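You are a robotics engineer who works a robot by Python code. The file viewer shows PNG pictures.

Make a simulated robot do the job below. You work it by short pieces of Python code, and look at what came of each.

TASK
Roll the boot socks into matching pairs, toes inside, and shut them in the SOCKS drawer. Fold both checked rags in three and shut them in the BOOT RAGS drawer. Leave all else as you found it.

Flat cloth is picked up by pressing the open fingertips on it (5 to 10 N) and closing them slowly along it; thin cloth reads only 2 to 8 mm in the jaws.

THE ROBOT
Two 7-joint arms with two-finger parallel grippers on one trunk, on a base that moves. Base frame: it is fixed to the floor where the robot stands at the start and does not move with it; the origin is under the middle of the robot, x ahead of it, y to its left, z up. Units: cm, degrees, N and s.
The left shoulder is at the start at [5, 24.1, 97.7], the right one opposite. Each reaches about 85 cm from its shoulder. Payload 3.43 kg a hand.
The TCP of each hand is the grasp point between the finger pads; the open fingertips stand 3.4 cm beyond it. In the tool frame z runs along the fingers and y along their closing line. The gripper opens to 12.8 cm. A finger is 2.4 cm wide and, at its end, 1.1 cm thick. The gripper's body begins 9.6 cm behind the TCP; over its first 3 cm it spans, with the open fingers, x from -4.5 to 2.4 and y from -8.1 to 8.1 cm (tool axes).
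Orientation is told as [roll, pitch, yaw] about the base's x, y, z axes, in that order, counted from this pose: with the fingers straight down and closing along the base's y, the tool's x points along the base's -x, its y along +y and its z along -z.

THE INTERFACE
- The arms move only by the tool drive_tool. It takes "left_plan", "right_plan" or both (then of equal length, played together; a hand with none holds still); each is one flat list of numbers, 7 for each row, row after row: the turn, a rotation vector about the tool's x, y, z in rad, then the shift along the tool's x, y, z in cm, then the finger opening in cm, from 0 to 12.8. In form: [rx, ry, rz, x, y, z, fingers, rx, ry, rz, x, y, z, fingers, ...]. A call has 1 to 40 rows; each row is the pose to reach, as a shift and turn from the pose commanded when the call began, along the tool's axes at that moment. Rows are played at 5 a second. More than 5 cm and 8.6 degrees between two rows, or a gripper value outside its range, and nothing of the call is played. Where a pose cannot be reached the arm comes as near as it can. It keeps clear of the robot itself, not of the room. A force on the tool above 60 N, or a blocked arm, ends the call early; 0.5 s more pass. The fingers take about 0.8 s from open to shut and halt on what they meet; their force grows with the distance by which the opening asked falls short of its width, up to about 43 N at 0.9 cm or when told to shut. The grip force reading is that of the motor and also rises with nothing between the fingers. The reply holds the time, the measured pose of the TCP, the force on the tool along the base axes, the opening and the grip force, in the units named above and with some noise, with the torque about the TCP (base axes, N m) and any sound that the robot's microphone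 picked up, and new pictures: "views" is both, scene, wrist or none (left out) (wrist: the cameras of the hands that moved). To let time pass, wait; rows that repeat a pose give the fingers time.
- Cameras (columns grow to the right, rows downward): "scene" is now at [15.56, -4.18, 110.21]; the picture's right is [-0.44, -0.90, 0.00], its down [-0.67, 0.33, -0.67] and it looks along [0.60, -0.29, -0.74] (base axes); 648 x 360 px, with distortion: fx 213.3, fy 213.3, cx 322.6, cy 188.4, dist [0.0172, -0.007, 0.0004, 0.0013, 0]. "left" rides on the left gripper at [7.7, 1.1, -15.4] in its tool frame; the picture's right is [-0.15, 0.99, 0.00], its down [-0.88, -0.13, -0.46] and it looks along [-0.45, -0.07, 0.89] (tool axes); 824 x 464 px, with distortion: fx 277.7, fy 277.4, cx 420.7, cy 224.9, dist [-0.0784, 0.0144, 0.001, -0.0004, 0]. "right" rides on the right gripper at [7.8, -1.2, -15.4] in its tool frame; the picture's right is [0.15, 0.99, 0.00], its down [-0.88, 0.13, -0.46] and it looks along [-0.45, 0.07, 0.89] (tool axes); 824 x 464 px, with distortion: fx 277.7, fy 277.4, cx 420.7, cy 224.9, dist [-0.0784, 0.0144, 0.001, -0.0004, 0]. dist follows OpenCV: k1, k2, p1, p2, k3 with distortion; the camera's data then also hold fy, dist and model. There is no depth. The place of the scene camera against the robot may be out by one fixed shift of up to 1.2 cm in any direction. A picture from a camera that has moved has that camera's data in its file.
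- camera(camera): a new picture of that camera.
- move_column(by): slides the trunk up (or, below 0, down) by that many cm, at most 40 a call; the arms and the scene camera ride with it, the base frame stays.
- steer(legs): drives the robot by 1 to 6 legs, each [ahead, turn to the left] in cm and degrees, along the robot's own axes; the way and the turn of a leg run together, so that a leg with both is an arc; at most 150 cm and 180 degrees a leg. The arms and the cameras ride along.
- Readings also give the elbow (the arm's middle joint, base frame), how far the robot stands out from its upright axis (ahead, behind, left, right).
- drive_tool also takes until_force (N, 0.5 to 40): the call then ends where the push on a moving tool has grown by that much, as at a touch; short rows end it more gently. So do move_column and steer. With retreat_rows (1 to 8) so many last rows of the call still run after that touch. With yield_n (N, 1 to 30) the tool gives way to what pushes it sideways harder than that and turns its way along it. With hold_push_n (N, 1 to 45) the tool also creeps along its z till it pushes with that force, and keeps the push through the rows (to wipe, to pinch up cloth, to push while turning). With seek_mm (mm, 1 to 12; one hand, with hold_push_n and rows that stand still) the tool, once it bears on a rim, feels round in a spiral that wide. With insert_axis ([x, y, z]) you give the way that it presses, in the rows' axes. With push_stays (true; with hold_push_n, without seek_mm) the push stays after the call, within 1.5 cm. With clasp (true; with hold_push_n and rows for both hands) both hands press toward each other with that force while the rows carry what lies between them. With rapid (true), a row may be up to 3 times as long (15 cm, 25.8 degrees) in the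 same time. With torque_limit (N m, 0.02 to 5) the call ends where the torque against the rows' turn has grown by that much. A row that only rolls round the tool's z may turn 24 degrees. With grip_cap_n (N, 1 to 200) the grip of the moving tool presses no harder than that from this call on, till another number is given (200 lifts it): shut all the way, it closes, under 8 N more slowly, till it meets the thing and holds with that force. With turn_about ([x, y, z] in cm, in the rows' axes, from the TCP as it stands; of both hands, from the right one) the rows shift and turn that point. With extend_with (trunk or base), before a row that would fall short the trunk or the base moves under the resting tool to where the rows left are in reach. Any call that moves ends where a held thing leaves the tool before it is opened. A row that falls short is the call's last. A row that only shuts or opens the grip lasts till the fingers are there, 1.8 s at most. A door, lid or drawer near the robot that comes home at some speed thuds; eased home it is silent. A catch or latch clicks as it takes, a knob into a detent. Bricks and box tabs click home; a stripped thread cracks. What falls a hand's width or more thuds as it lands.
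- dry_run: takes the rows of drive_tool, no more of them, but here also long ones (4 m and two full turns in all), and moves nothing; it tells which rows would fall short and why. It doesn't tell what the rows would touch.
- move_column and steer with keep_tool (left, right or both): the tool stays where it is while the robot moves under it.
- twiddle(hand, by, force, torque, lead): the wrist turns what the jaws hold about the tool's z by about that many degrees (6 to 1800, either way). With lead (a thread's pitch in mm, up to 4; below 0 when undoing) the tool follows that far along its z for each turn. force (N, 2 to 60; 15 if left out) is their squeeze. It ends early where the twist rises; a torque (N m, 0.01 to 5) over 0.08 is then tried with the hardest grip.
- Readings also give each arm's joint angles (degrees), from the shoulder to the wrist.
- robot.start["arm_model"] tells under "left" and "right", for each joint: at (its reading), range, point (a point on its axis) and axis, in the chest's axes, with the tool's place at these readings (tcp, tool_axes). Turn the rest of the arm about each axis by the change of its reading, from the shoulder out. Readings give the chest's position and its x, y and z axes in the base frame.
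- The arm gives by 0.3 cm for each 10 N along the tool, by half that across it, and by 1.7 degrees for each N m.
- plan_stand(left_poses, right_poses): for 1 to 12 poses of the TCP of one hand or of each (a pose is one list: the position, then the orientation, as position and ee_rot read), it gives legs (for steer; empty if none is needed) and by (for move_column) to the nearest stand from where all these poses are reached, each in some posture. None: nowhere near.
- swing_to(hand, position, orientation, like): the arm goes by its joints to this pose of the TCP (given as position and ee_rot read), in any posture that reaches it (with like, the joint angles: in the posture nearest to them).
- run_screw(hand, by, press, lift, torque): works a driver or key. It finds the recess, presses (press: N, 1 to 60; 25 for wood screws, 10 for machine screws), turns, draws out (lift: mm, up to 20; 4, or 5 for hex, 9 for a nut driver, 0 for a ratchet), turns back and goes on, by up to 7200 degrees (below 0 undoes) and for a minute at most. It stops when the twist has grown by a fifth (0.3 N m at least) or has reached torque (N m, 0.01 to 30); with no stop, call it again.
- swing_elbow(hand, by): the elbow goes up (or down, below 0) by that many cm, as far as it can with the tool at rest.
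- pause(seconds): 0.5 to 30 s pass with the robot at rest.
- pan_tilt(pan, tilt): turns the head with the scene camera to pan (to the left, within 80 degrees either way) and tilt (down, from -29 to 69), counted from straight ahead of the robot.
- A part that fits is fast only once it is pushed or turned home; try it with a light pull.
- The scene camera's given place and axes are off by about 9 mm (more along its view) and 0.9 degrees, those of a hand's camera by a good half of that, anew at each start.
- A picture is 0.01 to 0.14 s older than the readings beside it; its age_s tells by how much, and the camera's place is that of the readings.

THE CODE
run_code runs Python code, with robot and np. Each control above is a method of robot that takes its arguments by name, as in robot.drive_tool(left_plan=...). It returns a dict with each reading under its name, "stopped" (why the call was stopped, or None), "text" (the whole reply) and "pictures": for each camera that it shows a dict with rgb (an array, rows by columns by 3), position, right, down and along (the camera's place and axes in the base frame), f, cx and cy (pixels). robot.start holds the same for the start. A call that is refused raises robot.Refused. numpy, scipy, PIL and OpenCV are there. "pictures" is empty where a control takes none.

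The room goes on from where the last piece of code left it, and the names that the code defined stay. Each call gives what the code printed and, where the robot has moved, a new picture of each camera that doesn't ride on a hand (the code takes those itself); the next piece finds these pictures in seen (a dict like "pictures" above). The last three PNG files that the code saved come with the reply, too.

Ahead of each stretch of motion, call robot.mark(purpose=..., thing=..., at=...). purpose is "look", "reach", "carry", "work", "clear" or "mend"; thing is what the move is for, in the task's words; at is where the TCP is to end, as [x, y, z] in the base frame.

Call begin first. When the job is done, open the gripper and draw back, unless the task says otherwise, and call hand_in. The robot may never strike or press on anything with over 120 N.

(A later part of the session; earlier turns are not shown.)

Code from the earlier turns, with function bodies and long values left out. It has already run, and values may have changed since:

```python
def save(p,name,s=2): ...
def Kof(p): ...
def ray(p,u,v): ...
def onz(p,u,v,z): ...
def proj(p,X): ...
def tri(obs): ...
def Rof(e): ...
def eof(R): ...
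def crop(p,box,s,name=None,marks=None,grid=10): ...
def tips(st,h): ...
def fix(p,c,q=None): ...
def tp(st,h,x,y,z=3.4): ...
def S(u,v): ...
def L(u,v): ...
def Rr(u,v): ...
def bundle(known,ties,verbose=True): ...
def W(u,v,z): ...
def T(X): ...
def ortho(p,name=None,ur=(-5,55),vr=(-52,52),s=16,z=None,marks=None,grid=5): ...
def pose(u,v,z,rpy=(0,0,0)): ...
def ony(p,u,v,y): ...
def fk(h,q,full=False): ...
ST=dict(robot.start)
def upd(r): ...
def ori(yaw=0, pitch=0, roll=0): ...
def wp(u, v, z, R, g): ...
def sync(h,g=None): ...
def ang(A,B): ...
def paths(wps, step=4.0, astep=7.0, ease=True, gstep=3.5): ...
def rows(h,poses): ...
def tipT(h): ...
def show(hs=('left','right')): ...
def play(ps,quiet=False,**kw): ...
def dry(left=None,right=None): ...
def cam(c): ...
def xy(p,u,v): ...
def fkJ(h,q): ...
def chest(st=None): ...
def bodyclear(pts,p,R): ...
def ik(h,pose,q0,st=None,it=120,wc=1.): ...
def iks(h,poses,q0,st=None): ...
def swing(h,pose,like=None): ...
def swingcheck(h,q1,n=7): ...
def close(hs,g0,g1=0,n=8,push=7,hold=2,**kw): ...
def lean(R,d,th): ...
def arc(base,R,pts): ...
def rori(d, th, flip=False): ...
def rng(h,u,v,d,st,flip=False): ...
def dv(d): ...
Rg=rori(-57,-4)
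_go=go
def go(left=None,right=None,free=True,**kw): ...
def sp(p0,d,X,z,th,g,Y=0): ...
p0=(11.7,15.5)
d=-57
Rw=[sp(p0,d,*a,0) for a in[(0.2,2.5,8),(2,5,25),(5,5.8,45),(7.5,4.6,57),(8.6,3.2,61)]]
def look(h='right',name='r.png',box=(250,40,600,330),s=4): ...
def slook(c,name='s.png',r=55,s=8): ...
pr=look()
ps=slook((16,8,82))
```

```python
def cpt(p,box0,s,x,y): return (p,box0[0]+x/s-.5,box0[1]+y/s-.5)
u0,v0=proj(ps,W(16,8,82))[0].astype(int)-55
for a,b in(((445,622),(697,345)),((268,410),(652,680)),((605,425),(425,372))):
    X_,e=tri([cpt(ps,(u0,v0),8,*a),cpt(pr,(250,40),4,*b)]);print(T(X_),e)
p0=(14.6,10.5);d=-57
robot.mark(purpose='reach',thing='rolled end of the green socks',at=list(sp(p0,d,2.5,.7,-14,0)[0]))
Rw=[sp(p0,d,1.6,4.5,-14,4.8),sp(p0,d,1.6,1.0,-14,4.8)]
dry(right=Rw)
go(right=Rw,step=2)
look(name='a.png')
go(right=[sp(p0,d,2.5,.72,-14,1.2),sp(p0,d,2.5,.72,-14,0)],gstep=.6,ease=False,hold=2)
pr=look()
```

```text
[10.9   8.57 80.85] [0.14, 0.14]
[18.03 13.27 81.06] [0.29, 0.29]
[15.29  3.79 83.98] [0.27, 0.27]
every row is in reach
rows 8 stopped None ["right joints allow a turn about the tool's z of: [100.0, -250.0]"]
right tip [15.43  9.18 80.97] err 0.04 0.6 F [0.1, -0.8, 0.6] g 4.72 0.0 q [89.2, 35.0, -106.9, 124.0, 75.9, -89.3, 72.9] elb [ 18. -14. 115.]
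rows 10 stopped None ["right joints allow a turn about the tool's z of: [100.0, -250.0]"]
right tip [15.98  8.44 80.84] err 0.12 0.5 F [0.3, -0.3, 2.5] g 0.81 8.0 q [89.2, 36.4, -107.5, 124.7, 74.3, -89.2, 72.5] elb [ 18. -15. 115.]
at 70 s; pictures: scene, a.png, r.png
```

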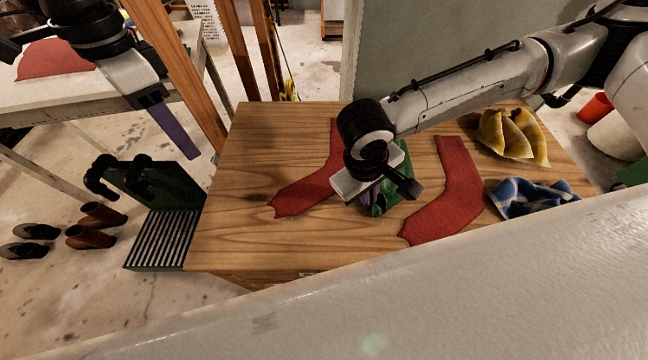

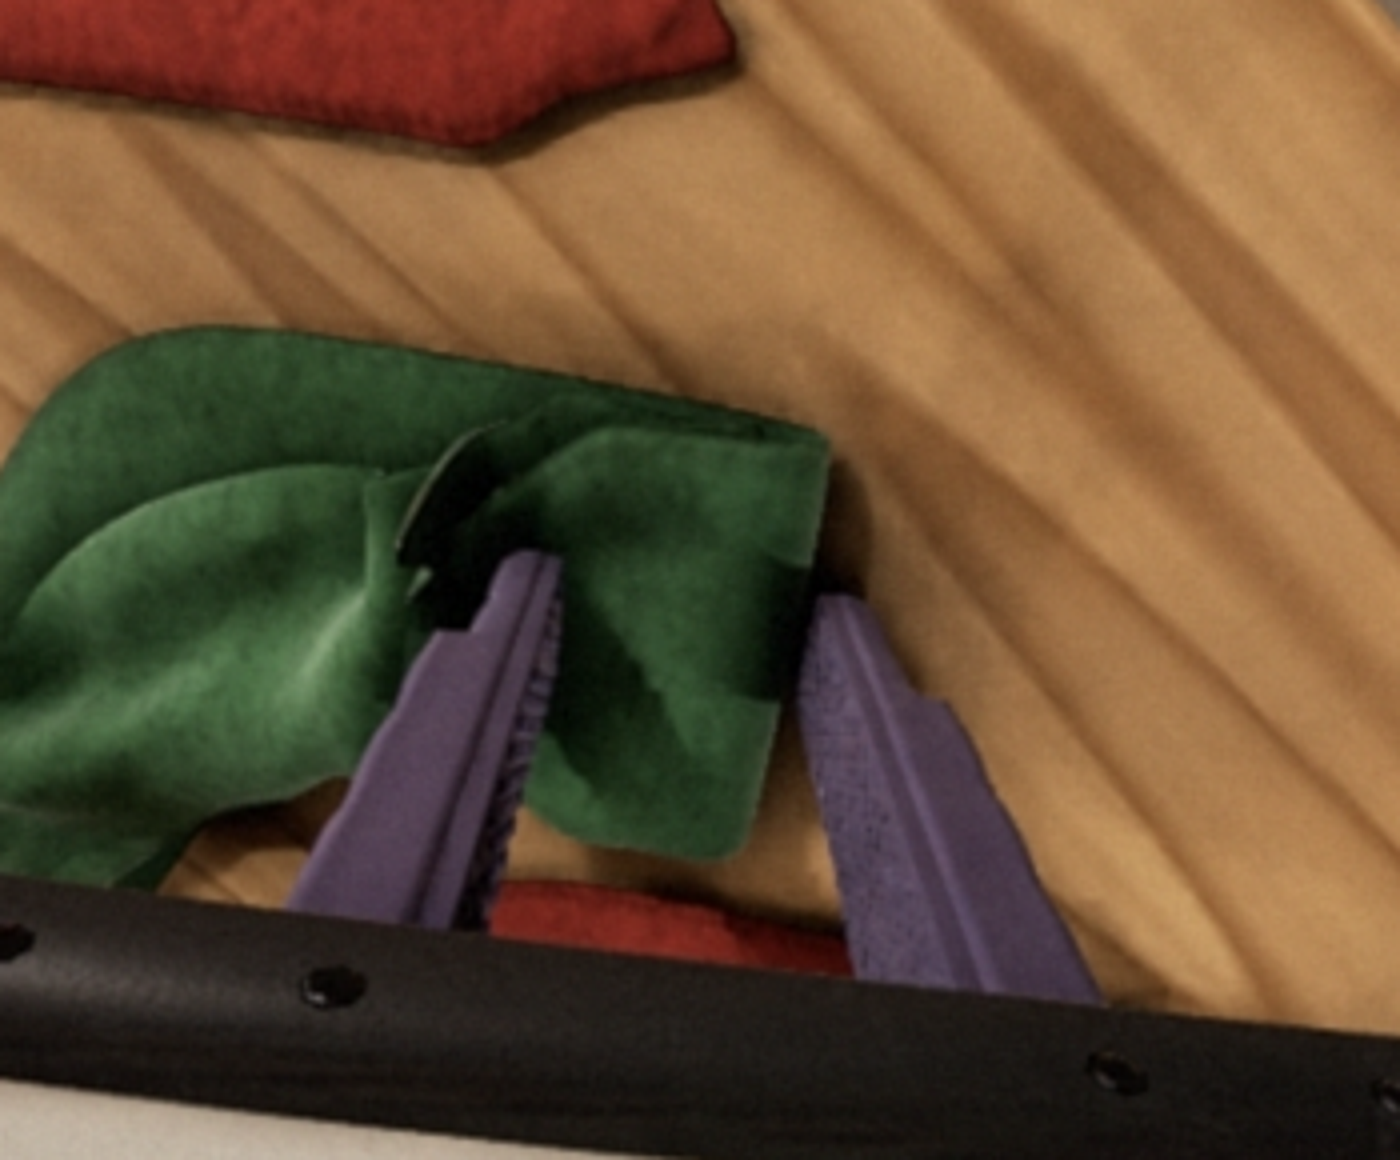

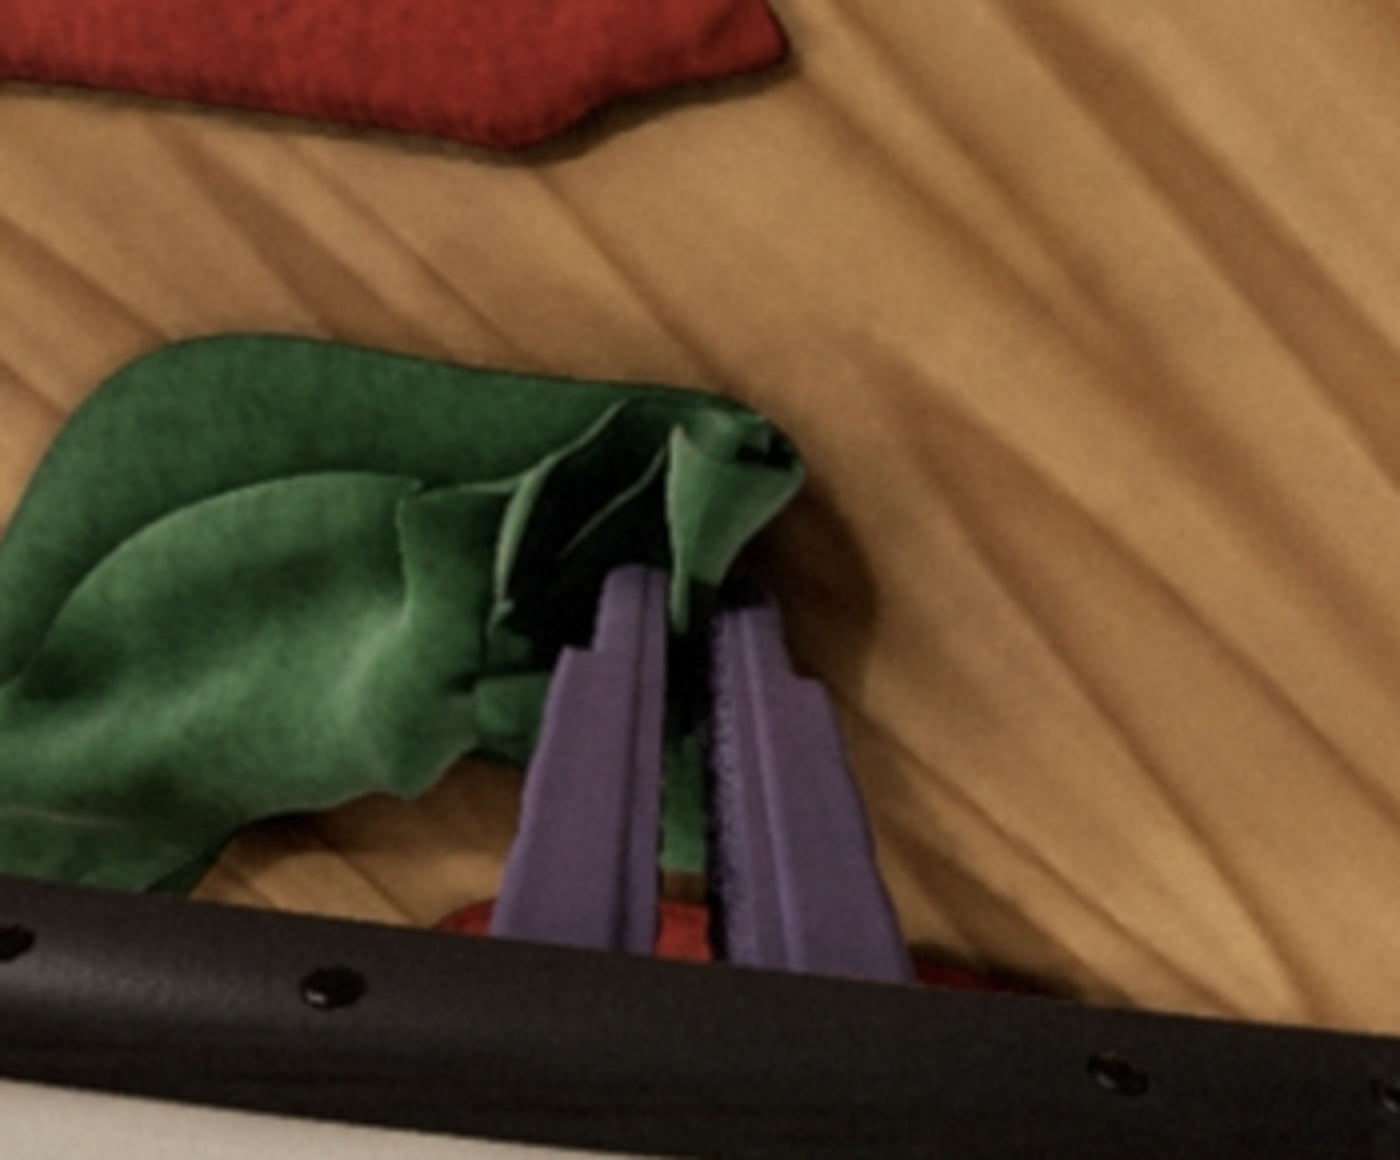

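```python
def tp_(u,v,z,d,th,g): return wp(u,v,80+z,rori(d,th),g)
Rw=[tp_(16.2,8.0,3.5,-57,2,0),tp_(17.0,6.9,6.5,-55,22,0),tp_(18.4,5.0,7.0,-50,42,0),tp_(20.0,3.2,5.5,-45,55,0),tp_(20.9,2.3,3.9,-42,60,0)]
dry(right=Rw)
robot.mark(purpose='work',thing='roll the green socks, second turn',at=list(Rw[-1][0]))
go(right=Rw,step=1.5,astep=6.5)
pr=look();ps=slook((20,3,82))
```

```text
every row is in reach
rows 15 stopped None ["right joints allow a turn about the tool's z of: [210.0, -150.0]"]
right tip [20.8   2.26 83.81] err 0.16 0.5 F [0.7, 1.3, -0.1] g 0.78 6.3 q [69.8, 54.6, -93.0, 64.1, 141.7, -96.3, -30.4] elb [ 12. -24. 109.]
at 73 s; pictures: scene, r.png, s.png
```

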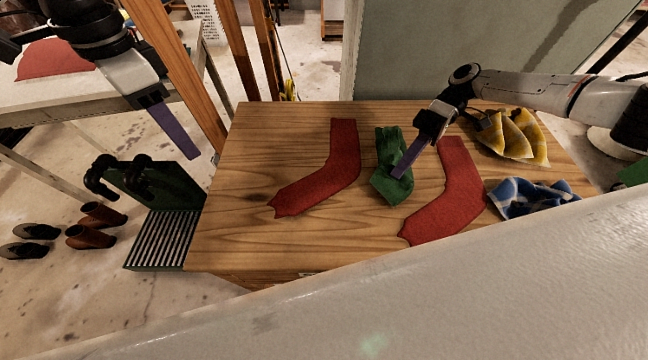

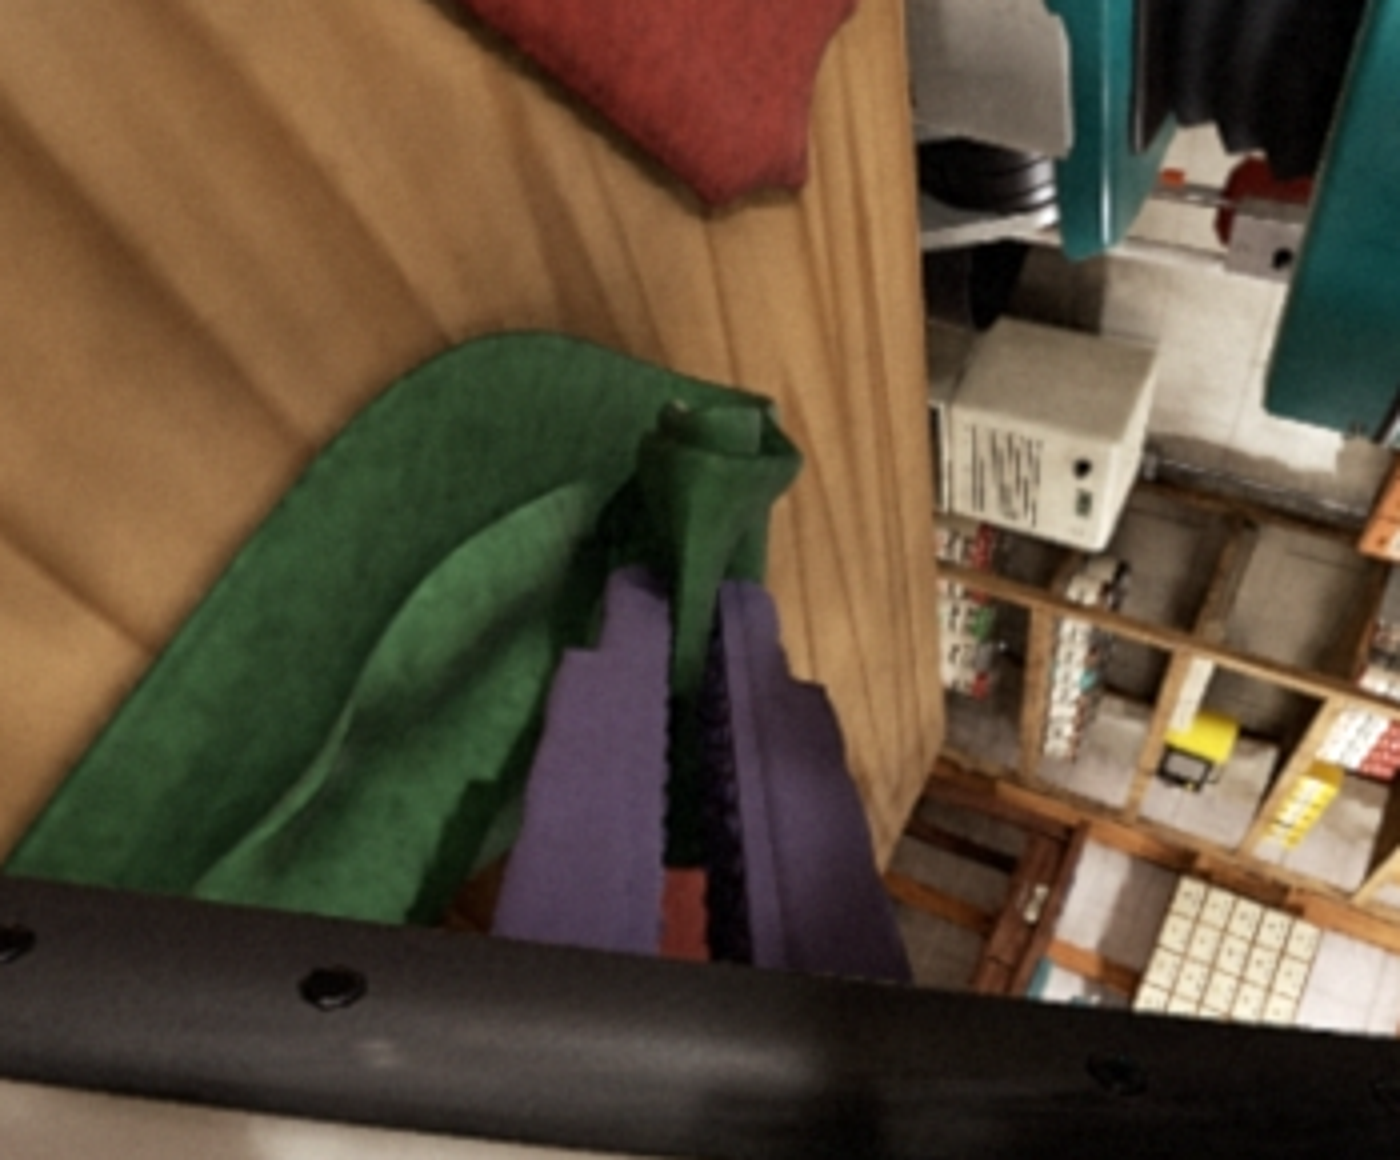

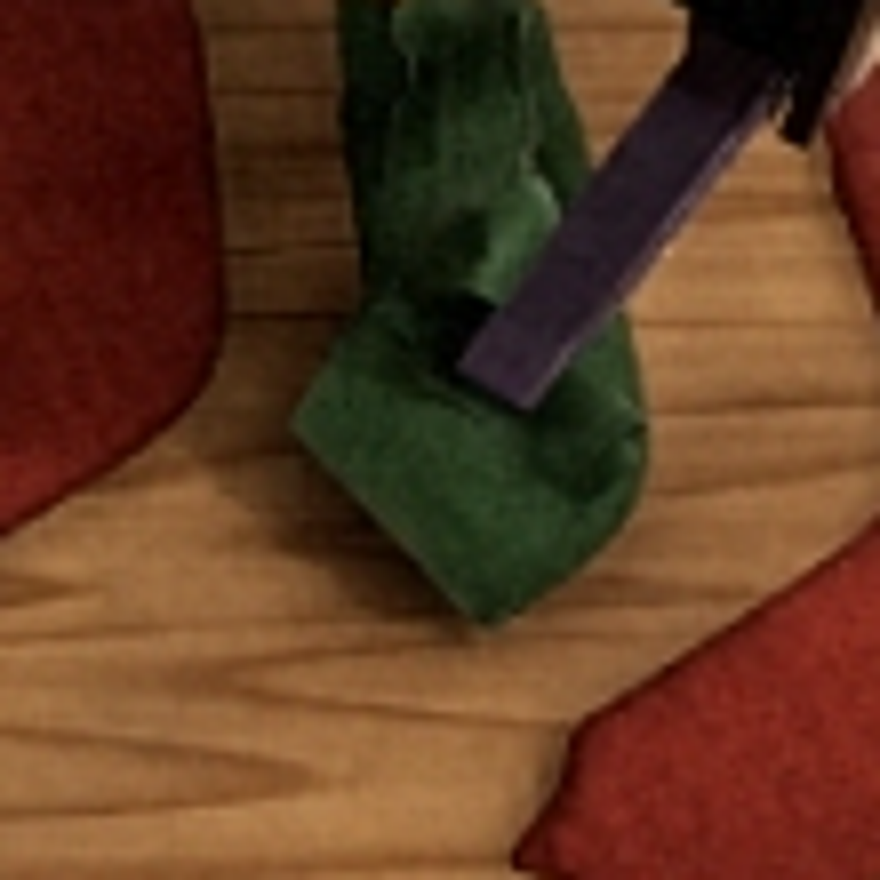

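```python
Rw=[tp_(21.9,1.4,3.6,-30,54,0)]
dry(right=Rw+[tp_(24.5,-0.1,5.5,-30,48,2.2),tp_(23,0.5,10,-33,32,4)])
go(right=Rw,step=1,astep=4)
robot.mark(purpose='clear',thing='green socks',at=list(tp_(20,3.5,10,-42,5,6)[0]))
go(right=[tp_(22.1,1.3,3.5,-30,54,2.2)],hold=2,quiet=True)
go(right=[tp_(24.5,-0.1,5.6,-30,48,2.4),tp_(23.5,0.5,9.5,-33,32,4),tp_(20,3.5,10,-42,5,6)],step=2.5)
pr=look();ps=slook((20,3,82))
ortho(pr,'o.png',ur=(10,42),vr=(-12,16),s=30,z=82)
```

```text
every row is in reach
rows 5 stopped None ["right joints allow a turn about the tool's z of: [220.0, -140.0]"]
right tip [21.93  1.39 83.63] err 0.05 0.5 F [0.3, 0.1, 1.6] g 0.78 5.9 q [74.0, 47.6, -94.0, 58.4, 132.5, -103.3, -36.2] elb [ 15. -20. 109.]
rows 10 stopped None ["right joints allow a turn about the tool's z of: [150.0, -190.0]"]
right tip [20.    3.5  90.03] err 0.03 0.1 F [0.7, 1.5, -0.1] g 5.89 0.1 q [97.9, 61.5, -96.7, 119.3, 98.0, -86.2, 24.6] elb [ 11. -26. 118.]
at 78 s; pictures: scene, r.png, s.png, o.png
```

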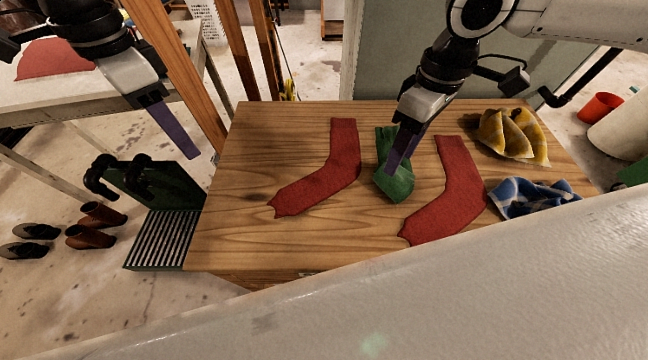

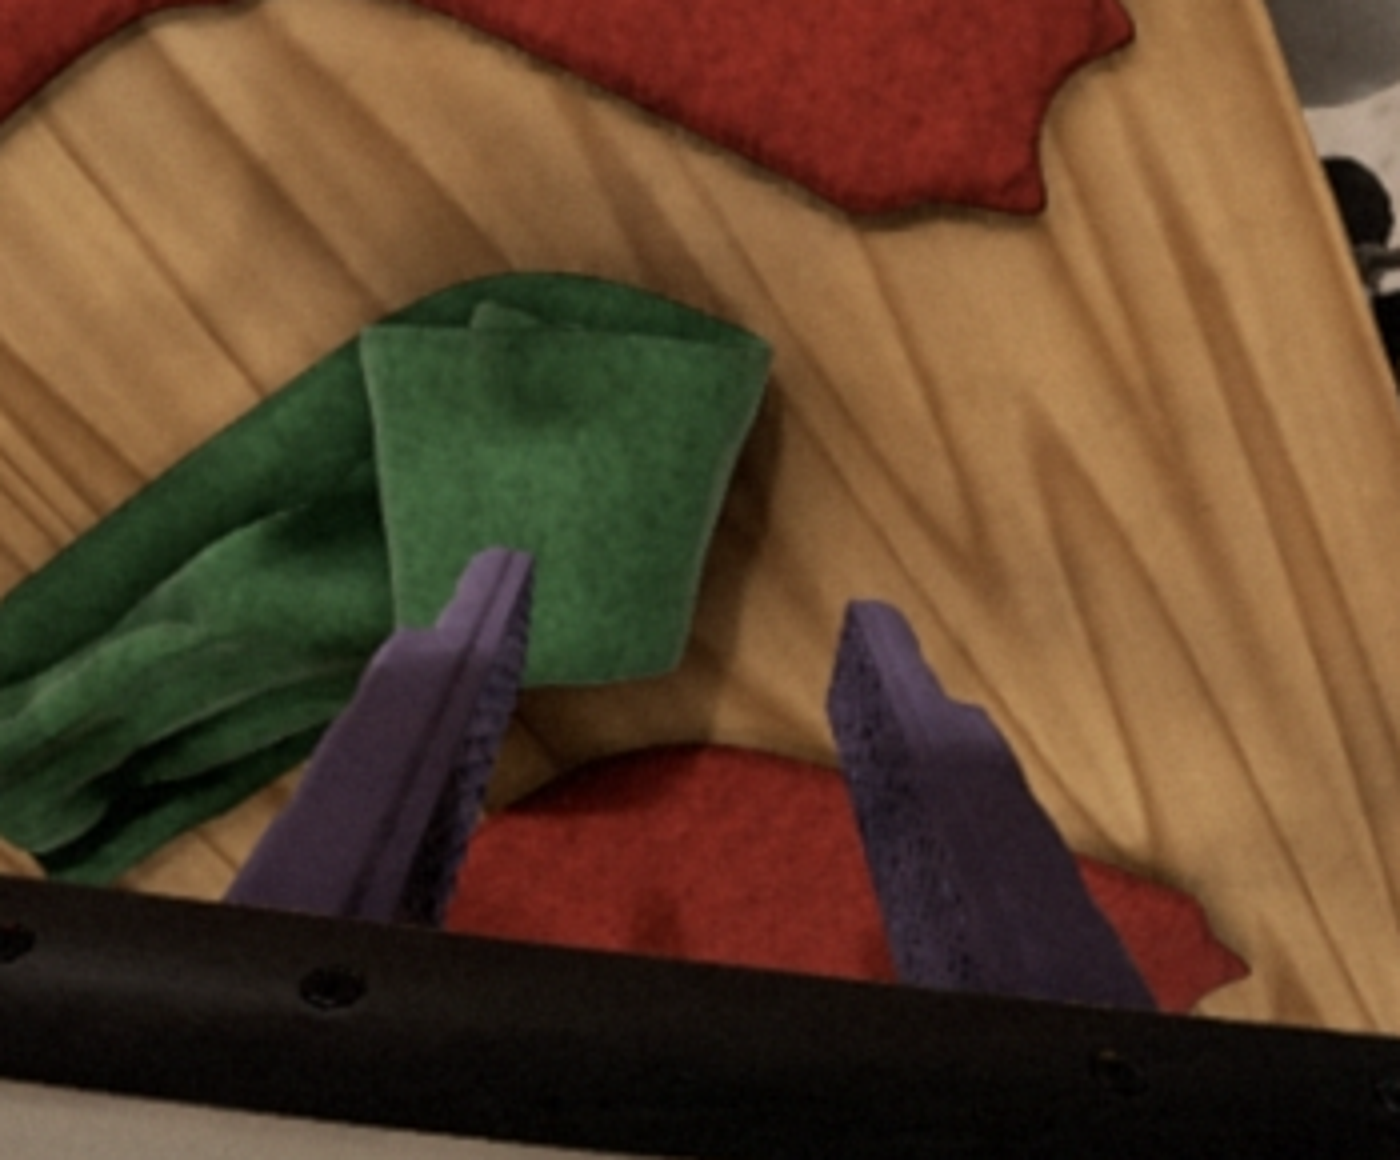

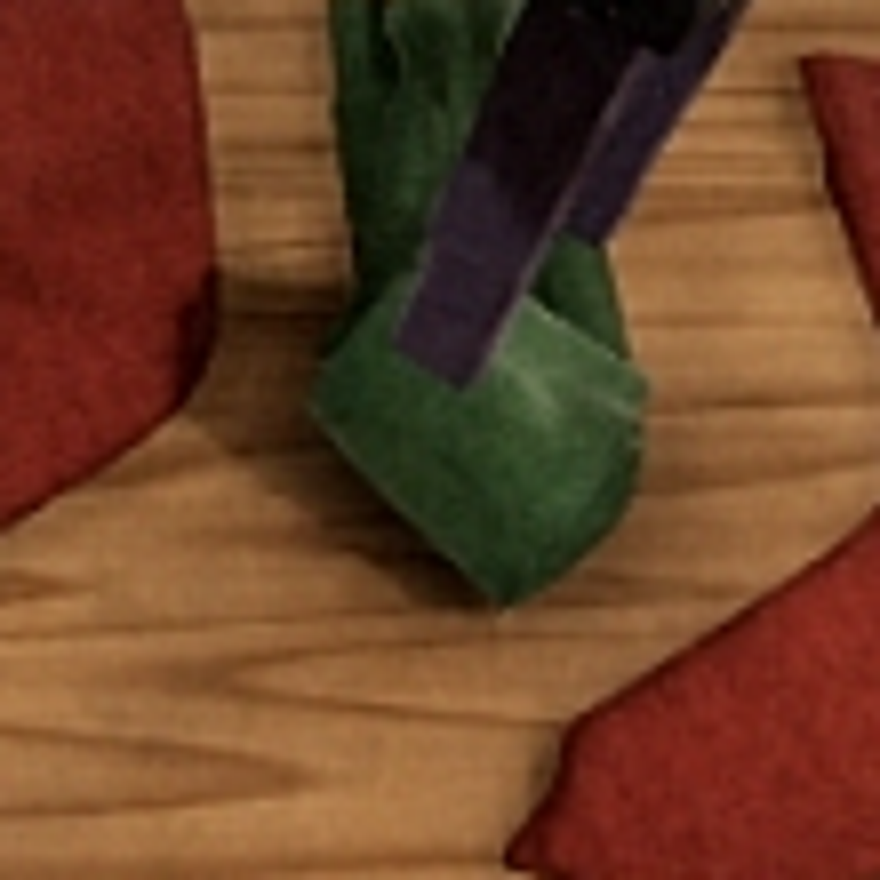

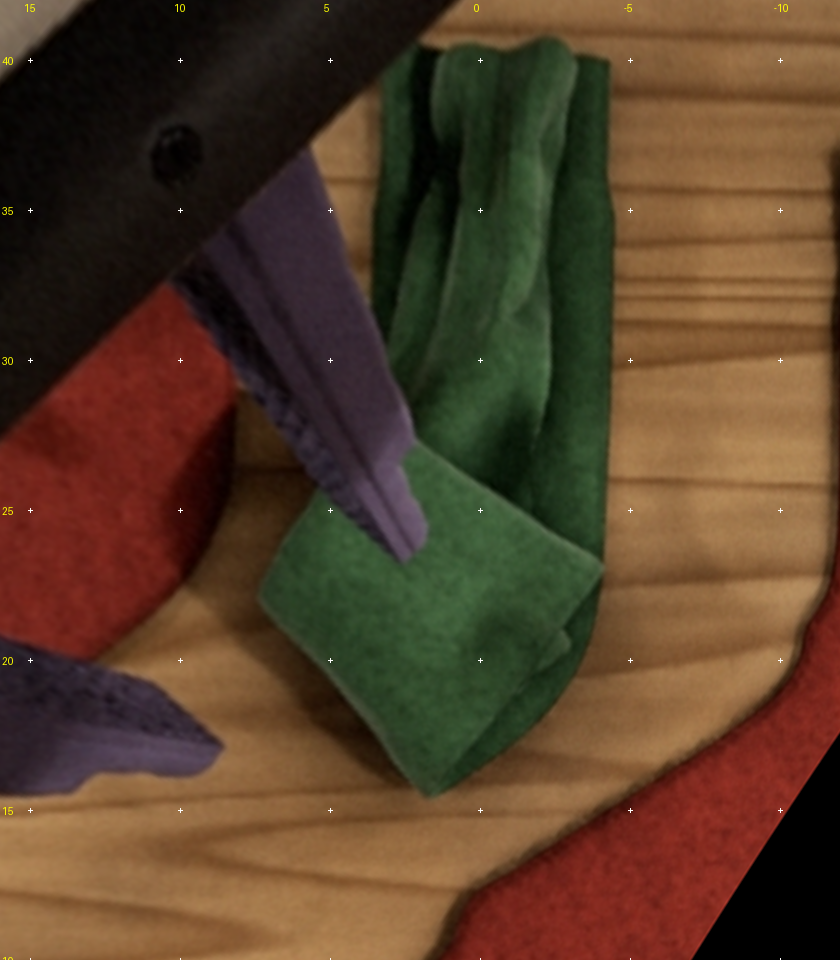

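```python
u0,v0=proj(ps,W(20,3,82))[0].astype(int)-55
for a,b in(((650,390),(365,330)),((312,400),(680,672)),((500,610),(772,348))):
    X_,e=tri([cpt(ps,(u0,v0),8,*a),cpt(pr,(250,40),4,*b)]);print(T(X_),e)
def grab(p0,d,g=5.6,th=-16,xb=-0.6,sweep=1.0,zc=None,via=[]):
    s=np.sin(np.radians(-th));c=np.cos(np.radians(th))
    cx=xb+c*g/2;cz=0.12+s*(g/2+1.1)
    robot.mark(purpose='reach',thing='rolled end of the socks',at=list(sp(p0,d,cx+sweep,.8,th,0)[0]))
    go(right=via+[sp(p0,d,cx-.3,cz+4,th,g),sp(p0,d,cx,cz,th,g)],step=2,quiet=True)
    a=look(name='a.png')
    z1=0.2+s*(0.7+1.1) if zc is None else zc
    go(right=[sp(p0,d,cx+sweep,z1,th,1.4),sp(p0,d,cx+sweep,z1,th,0)],gstep=.7,ease=False,hold=2)
    return look()
pr=grab((18.6,4.8),-51,g=5.4,th=-20,zc=.95)
```

```text
[23.16 -4.23 80.9 ] [0.2, 0.2]
[21.67  7.13 82.61] [0.24, 0.24]
[15.21  1.9  80.68] [0.15, 0.15]
rows 10 stopped None ["right joints allow a turn about the tool's z of: [120.0, -240.0]"]
right tip [20.5   2.51 81.09] err 0.14 0.1 F [1.4, -1.0, 2.9] g 0.95 42.9 q [91.5, 44.9, -111.5, 125.0, 68.3, -90.0, 59.4] elb [ 16. -19. 116.]
at 83 s; pictures: scene, a.png, r.png
```

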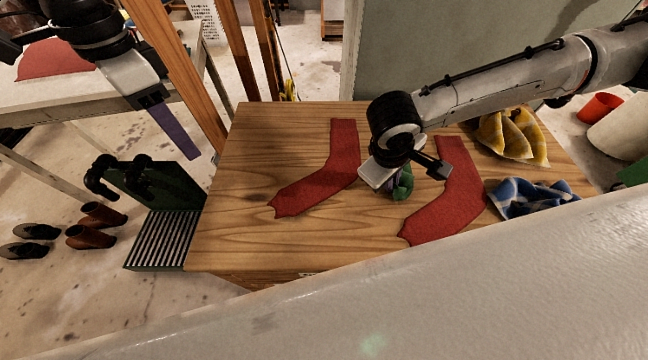

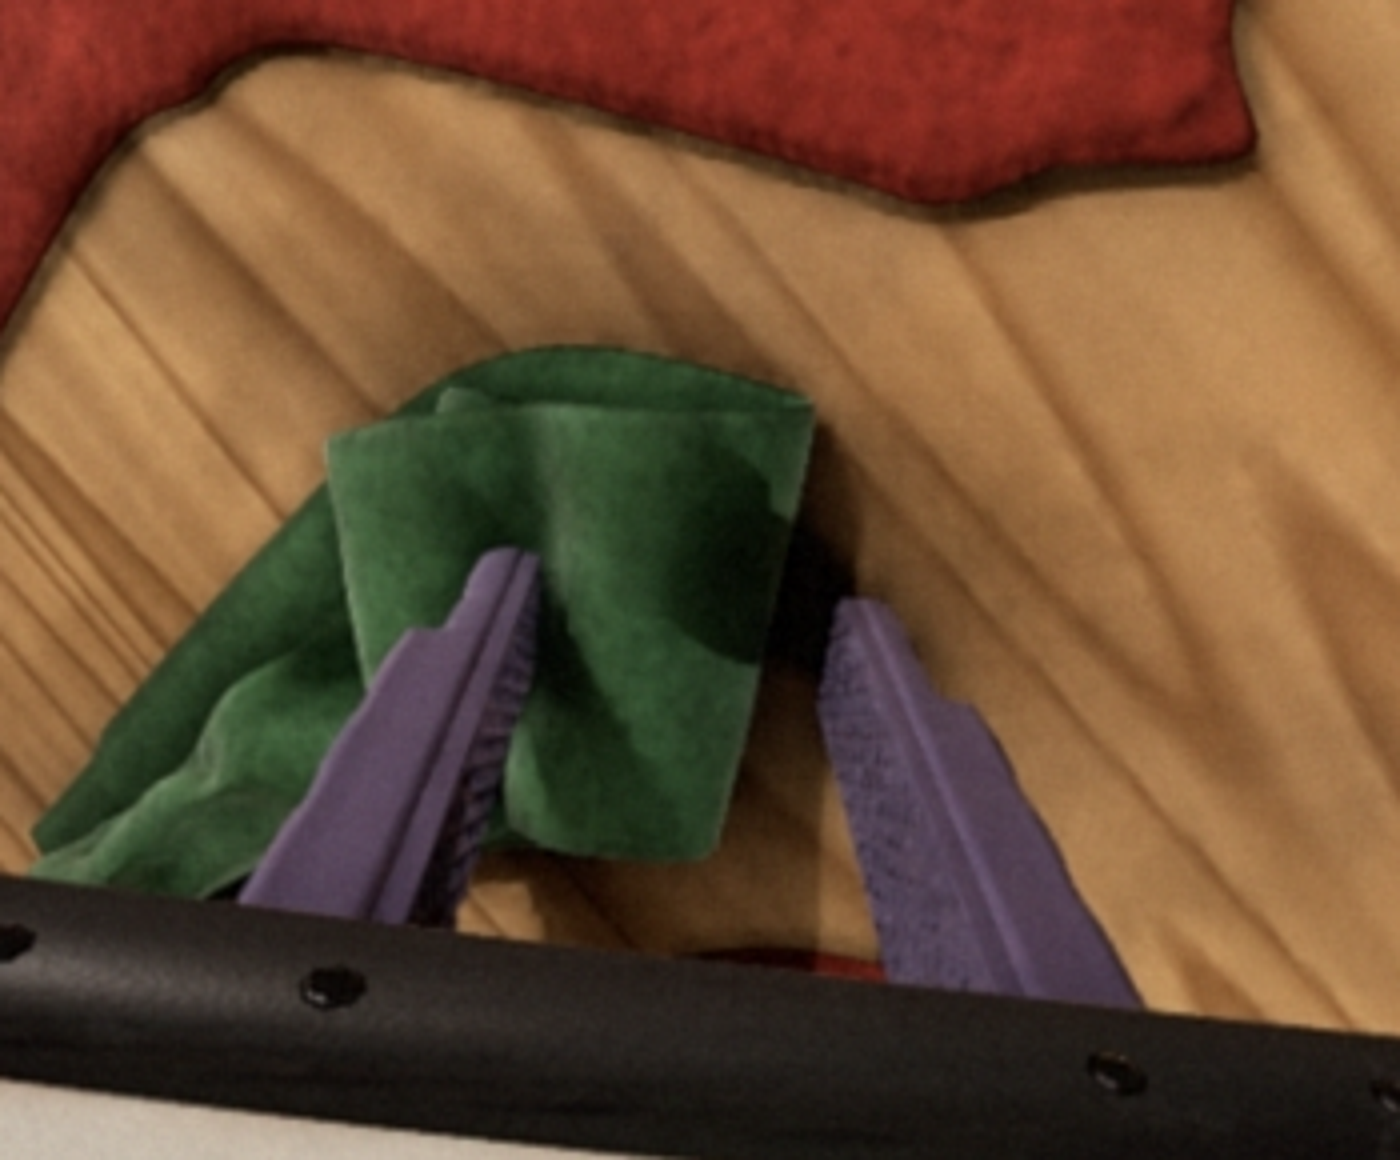

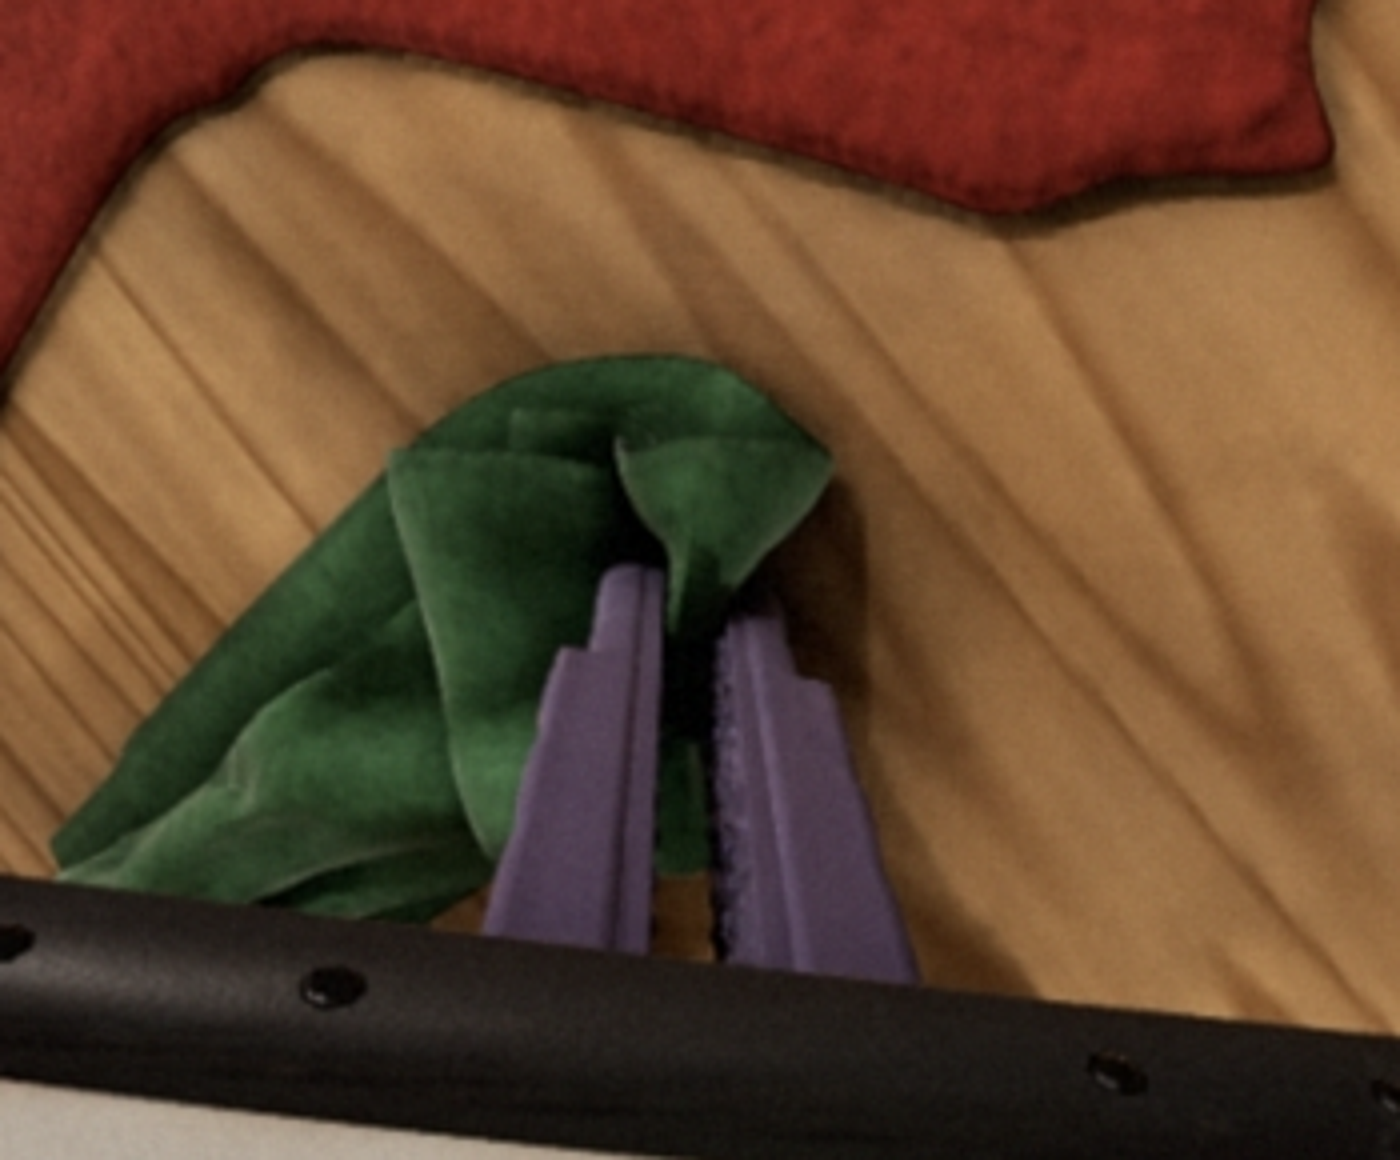

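```python
Rw=[tp_(21.2,2.0,4,-44,-5,0),tp_(22.5,1.2,6.6,-28,15,0),tp_(24.5,0.2,7.0,-15,33,0)]
dry(right=Rw+[tp_(27.5,-0.5,4.5,-8,47,0)])
robot.mark(purpose='work',thing='roll the green socks, third turn',at=list(tp_(27.5,-0.5,4.5,-8,47,0)[0]))
go(right=Rw,step=1.5,astep=6.5)
pr=look();ps=slook((26,0,82))
pl=cam('left');save(pl,'l.png',1)
```

```text
every row is in reach
rows 12 stopped None ["right joints allow a turn about the tool's z of: [220.0, -140.0]"]
right tip [24.49  0.3  86.85] err 0.18 0.3 F [-1.4, 1.7, 0.9] g 0.89 42.4 q [89.4, 49.8, -100.7, 75.3, 119.3, -98.2, -35.1] elb [ 15. -21. 115.]
at 86 s; pictures: scene, r.png, s.png, l.png
```

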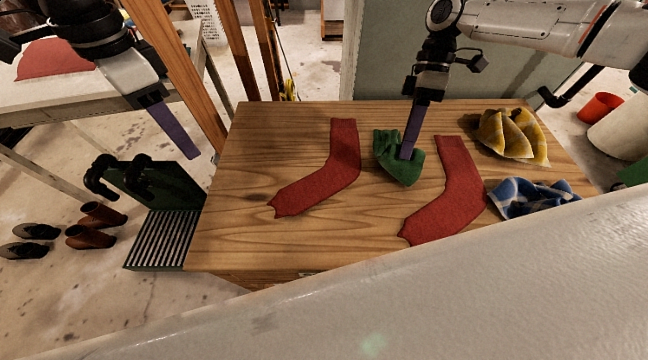

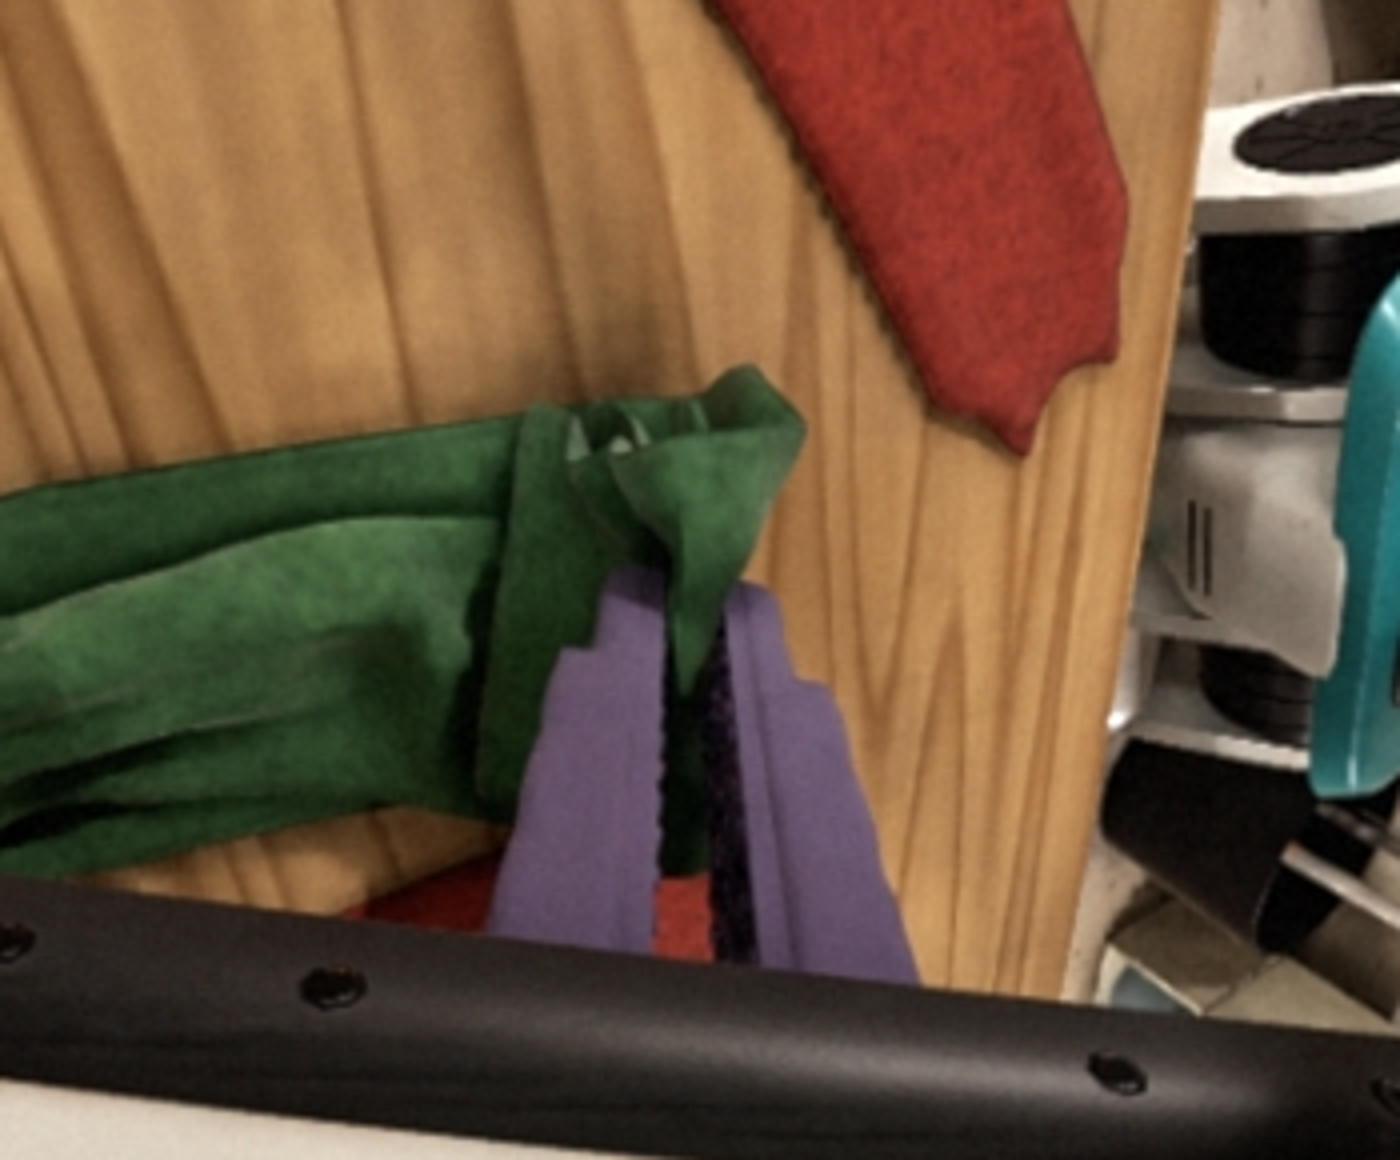

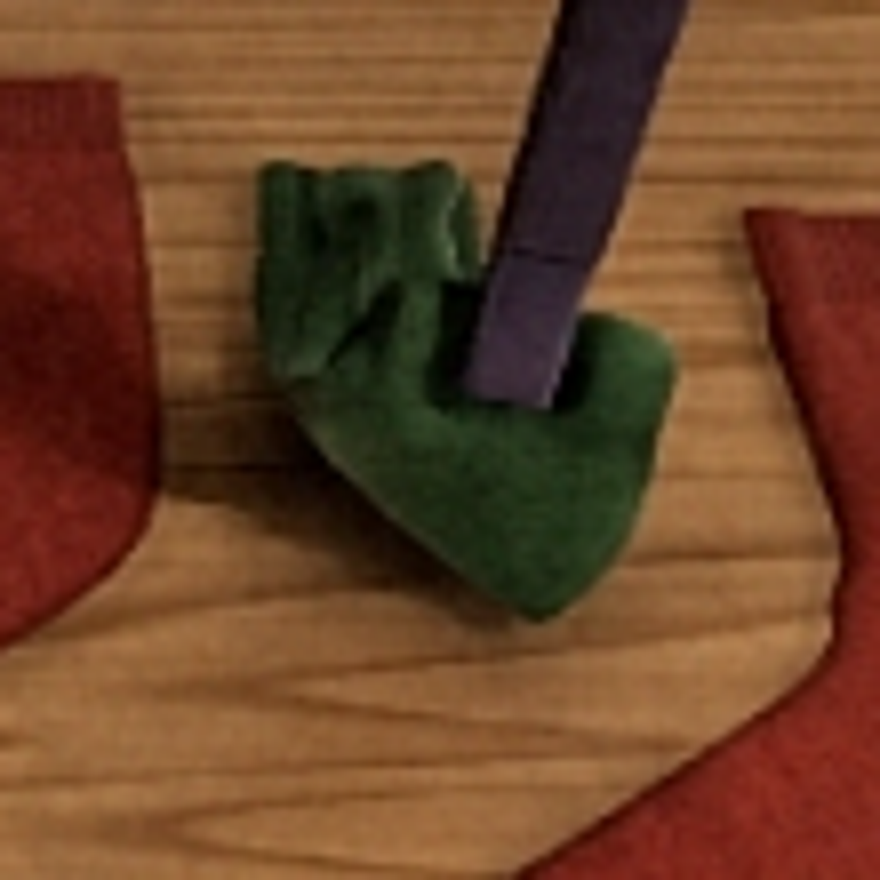

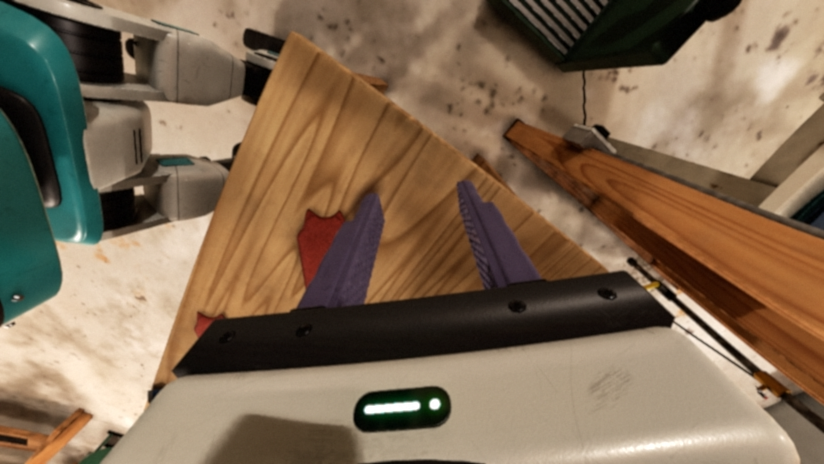

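```python
for xy_ in((530,405),(480,800),(0,495),(750,365)): print(T(onz(pr,*cpt(pr,(250,40),4,*xy_)[1:],81)))
Rw=[tp_(27,0.3,6.0,-4,42,0),tp_(28.8,0.7,4.2,4,46,0)]
r=robot.dry_run(right_plan=rows('right',Rw));print(r['text'])
if 'fall short' not in r['text']:
    go(right=Rw,step=1.2,astep=5)
    pr=look();ps=slook((26,0,82))
```

```text
[24.44 -2.69 81.  ]
[27.43  6.62 81.  ]
[34.68 -3.72 81.  ]
[18.7  -2.27 81.  ]
right hand would fall short: row 2 (row 2: joint 3, 6 at its end (1 is at the shoulder); short by 0.6 cm and 2.0 degrees; no clear posture reaches the last pose from here; it does with the base 10.0 cm ahead and 0.0 to the left; it does with the tool turned by [-3.0, -15.0, 0.0] degrees about the base axes; with extend_with the robot looks for a place from which the rows are in reach)
at 86 s; pictures: scene
```

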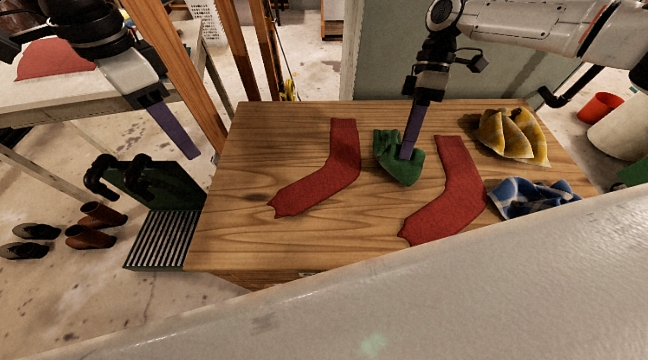

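```python
Rw=[tp_(27,0.3,6.0,-6,40,0),tp_(28.9,0.7,3.8,1,42,0)]
r=robot.dry_run(right_plan=rows('right',Rw));print(r['text'])
if 'fall short' not in r['text']:
    go(right=Rw,step=1.2,astep=5)
    pr=look();ps=slook((26,0,82))
```

```text
every row is in reach
rows 7 stopped None ["right joints allow a turn about the tool's z of: [240.0, -100.0]"]
right tip [28.89  0.58 83.84] err 0.11 0.4 F [0.0, 1.0, 2.1] g 0.89 42.8 q [81.4, 21.7, -103.0, 26.1, 114.5, -116.0, -70.5] elb [ 19.  -7. 111.]
at 88 s; pictures: scene, r.png, s.png
```

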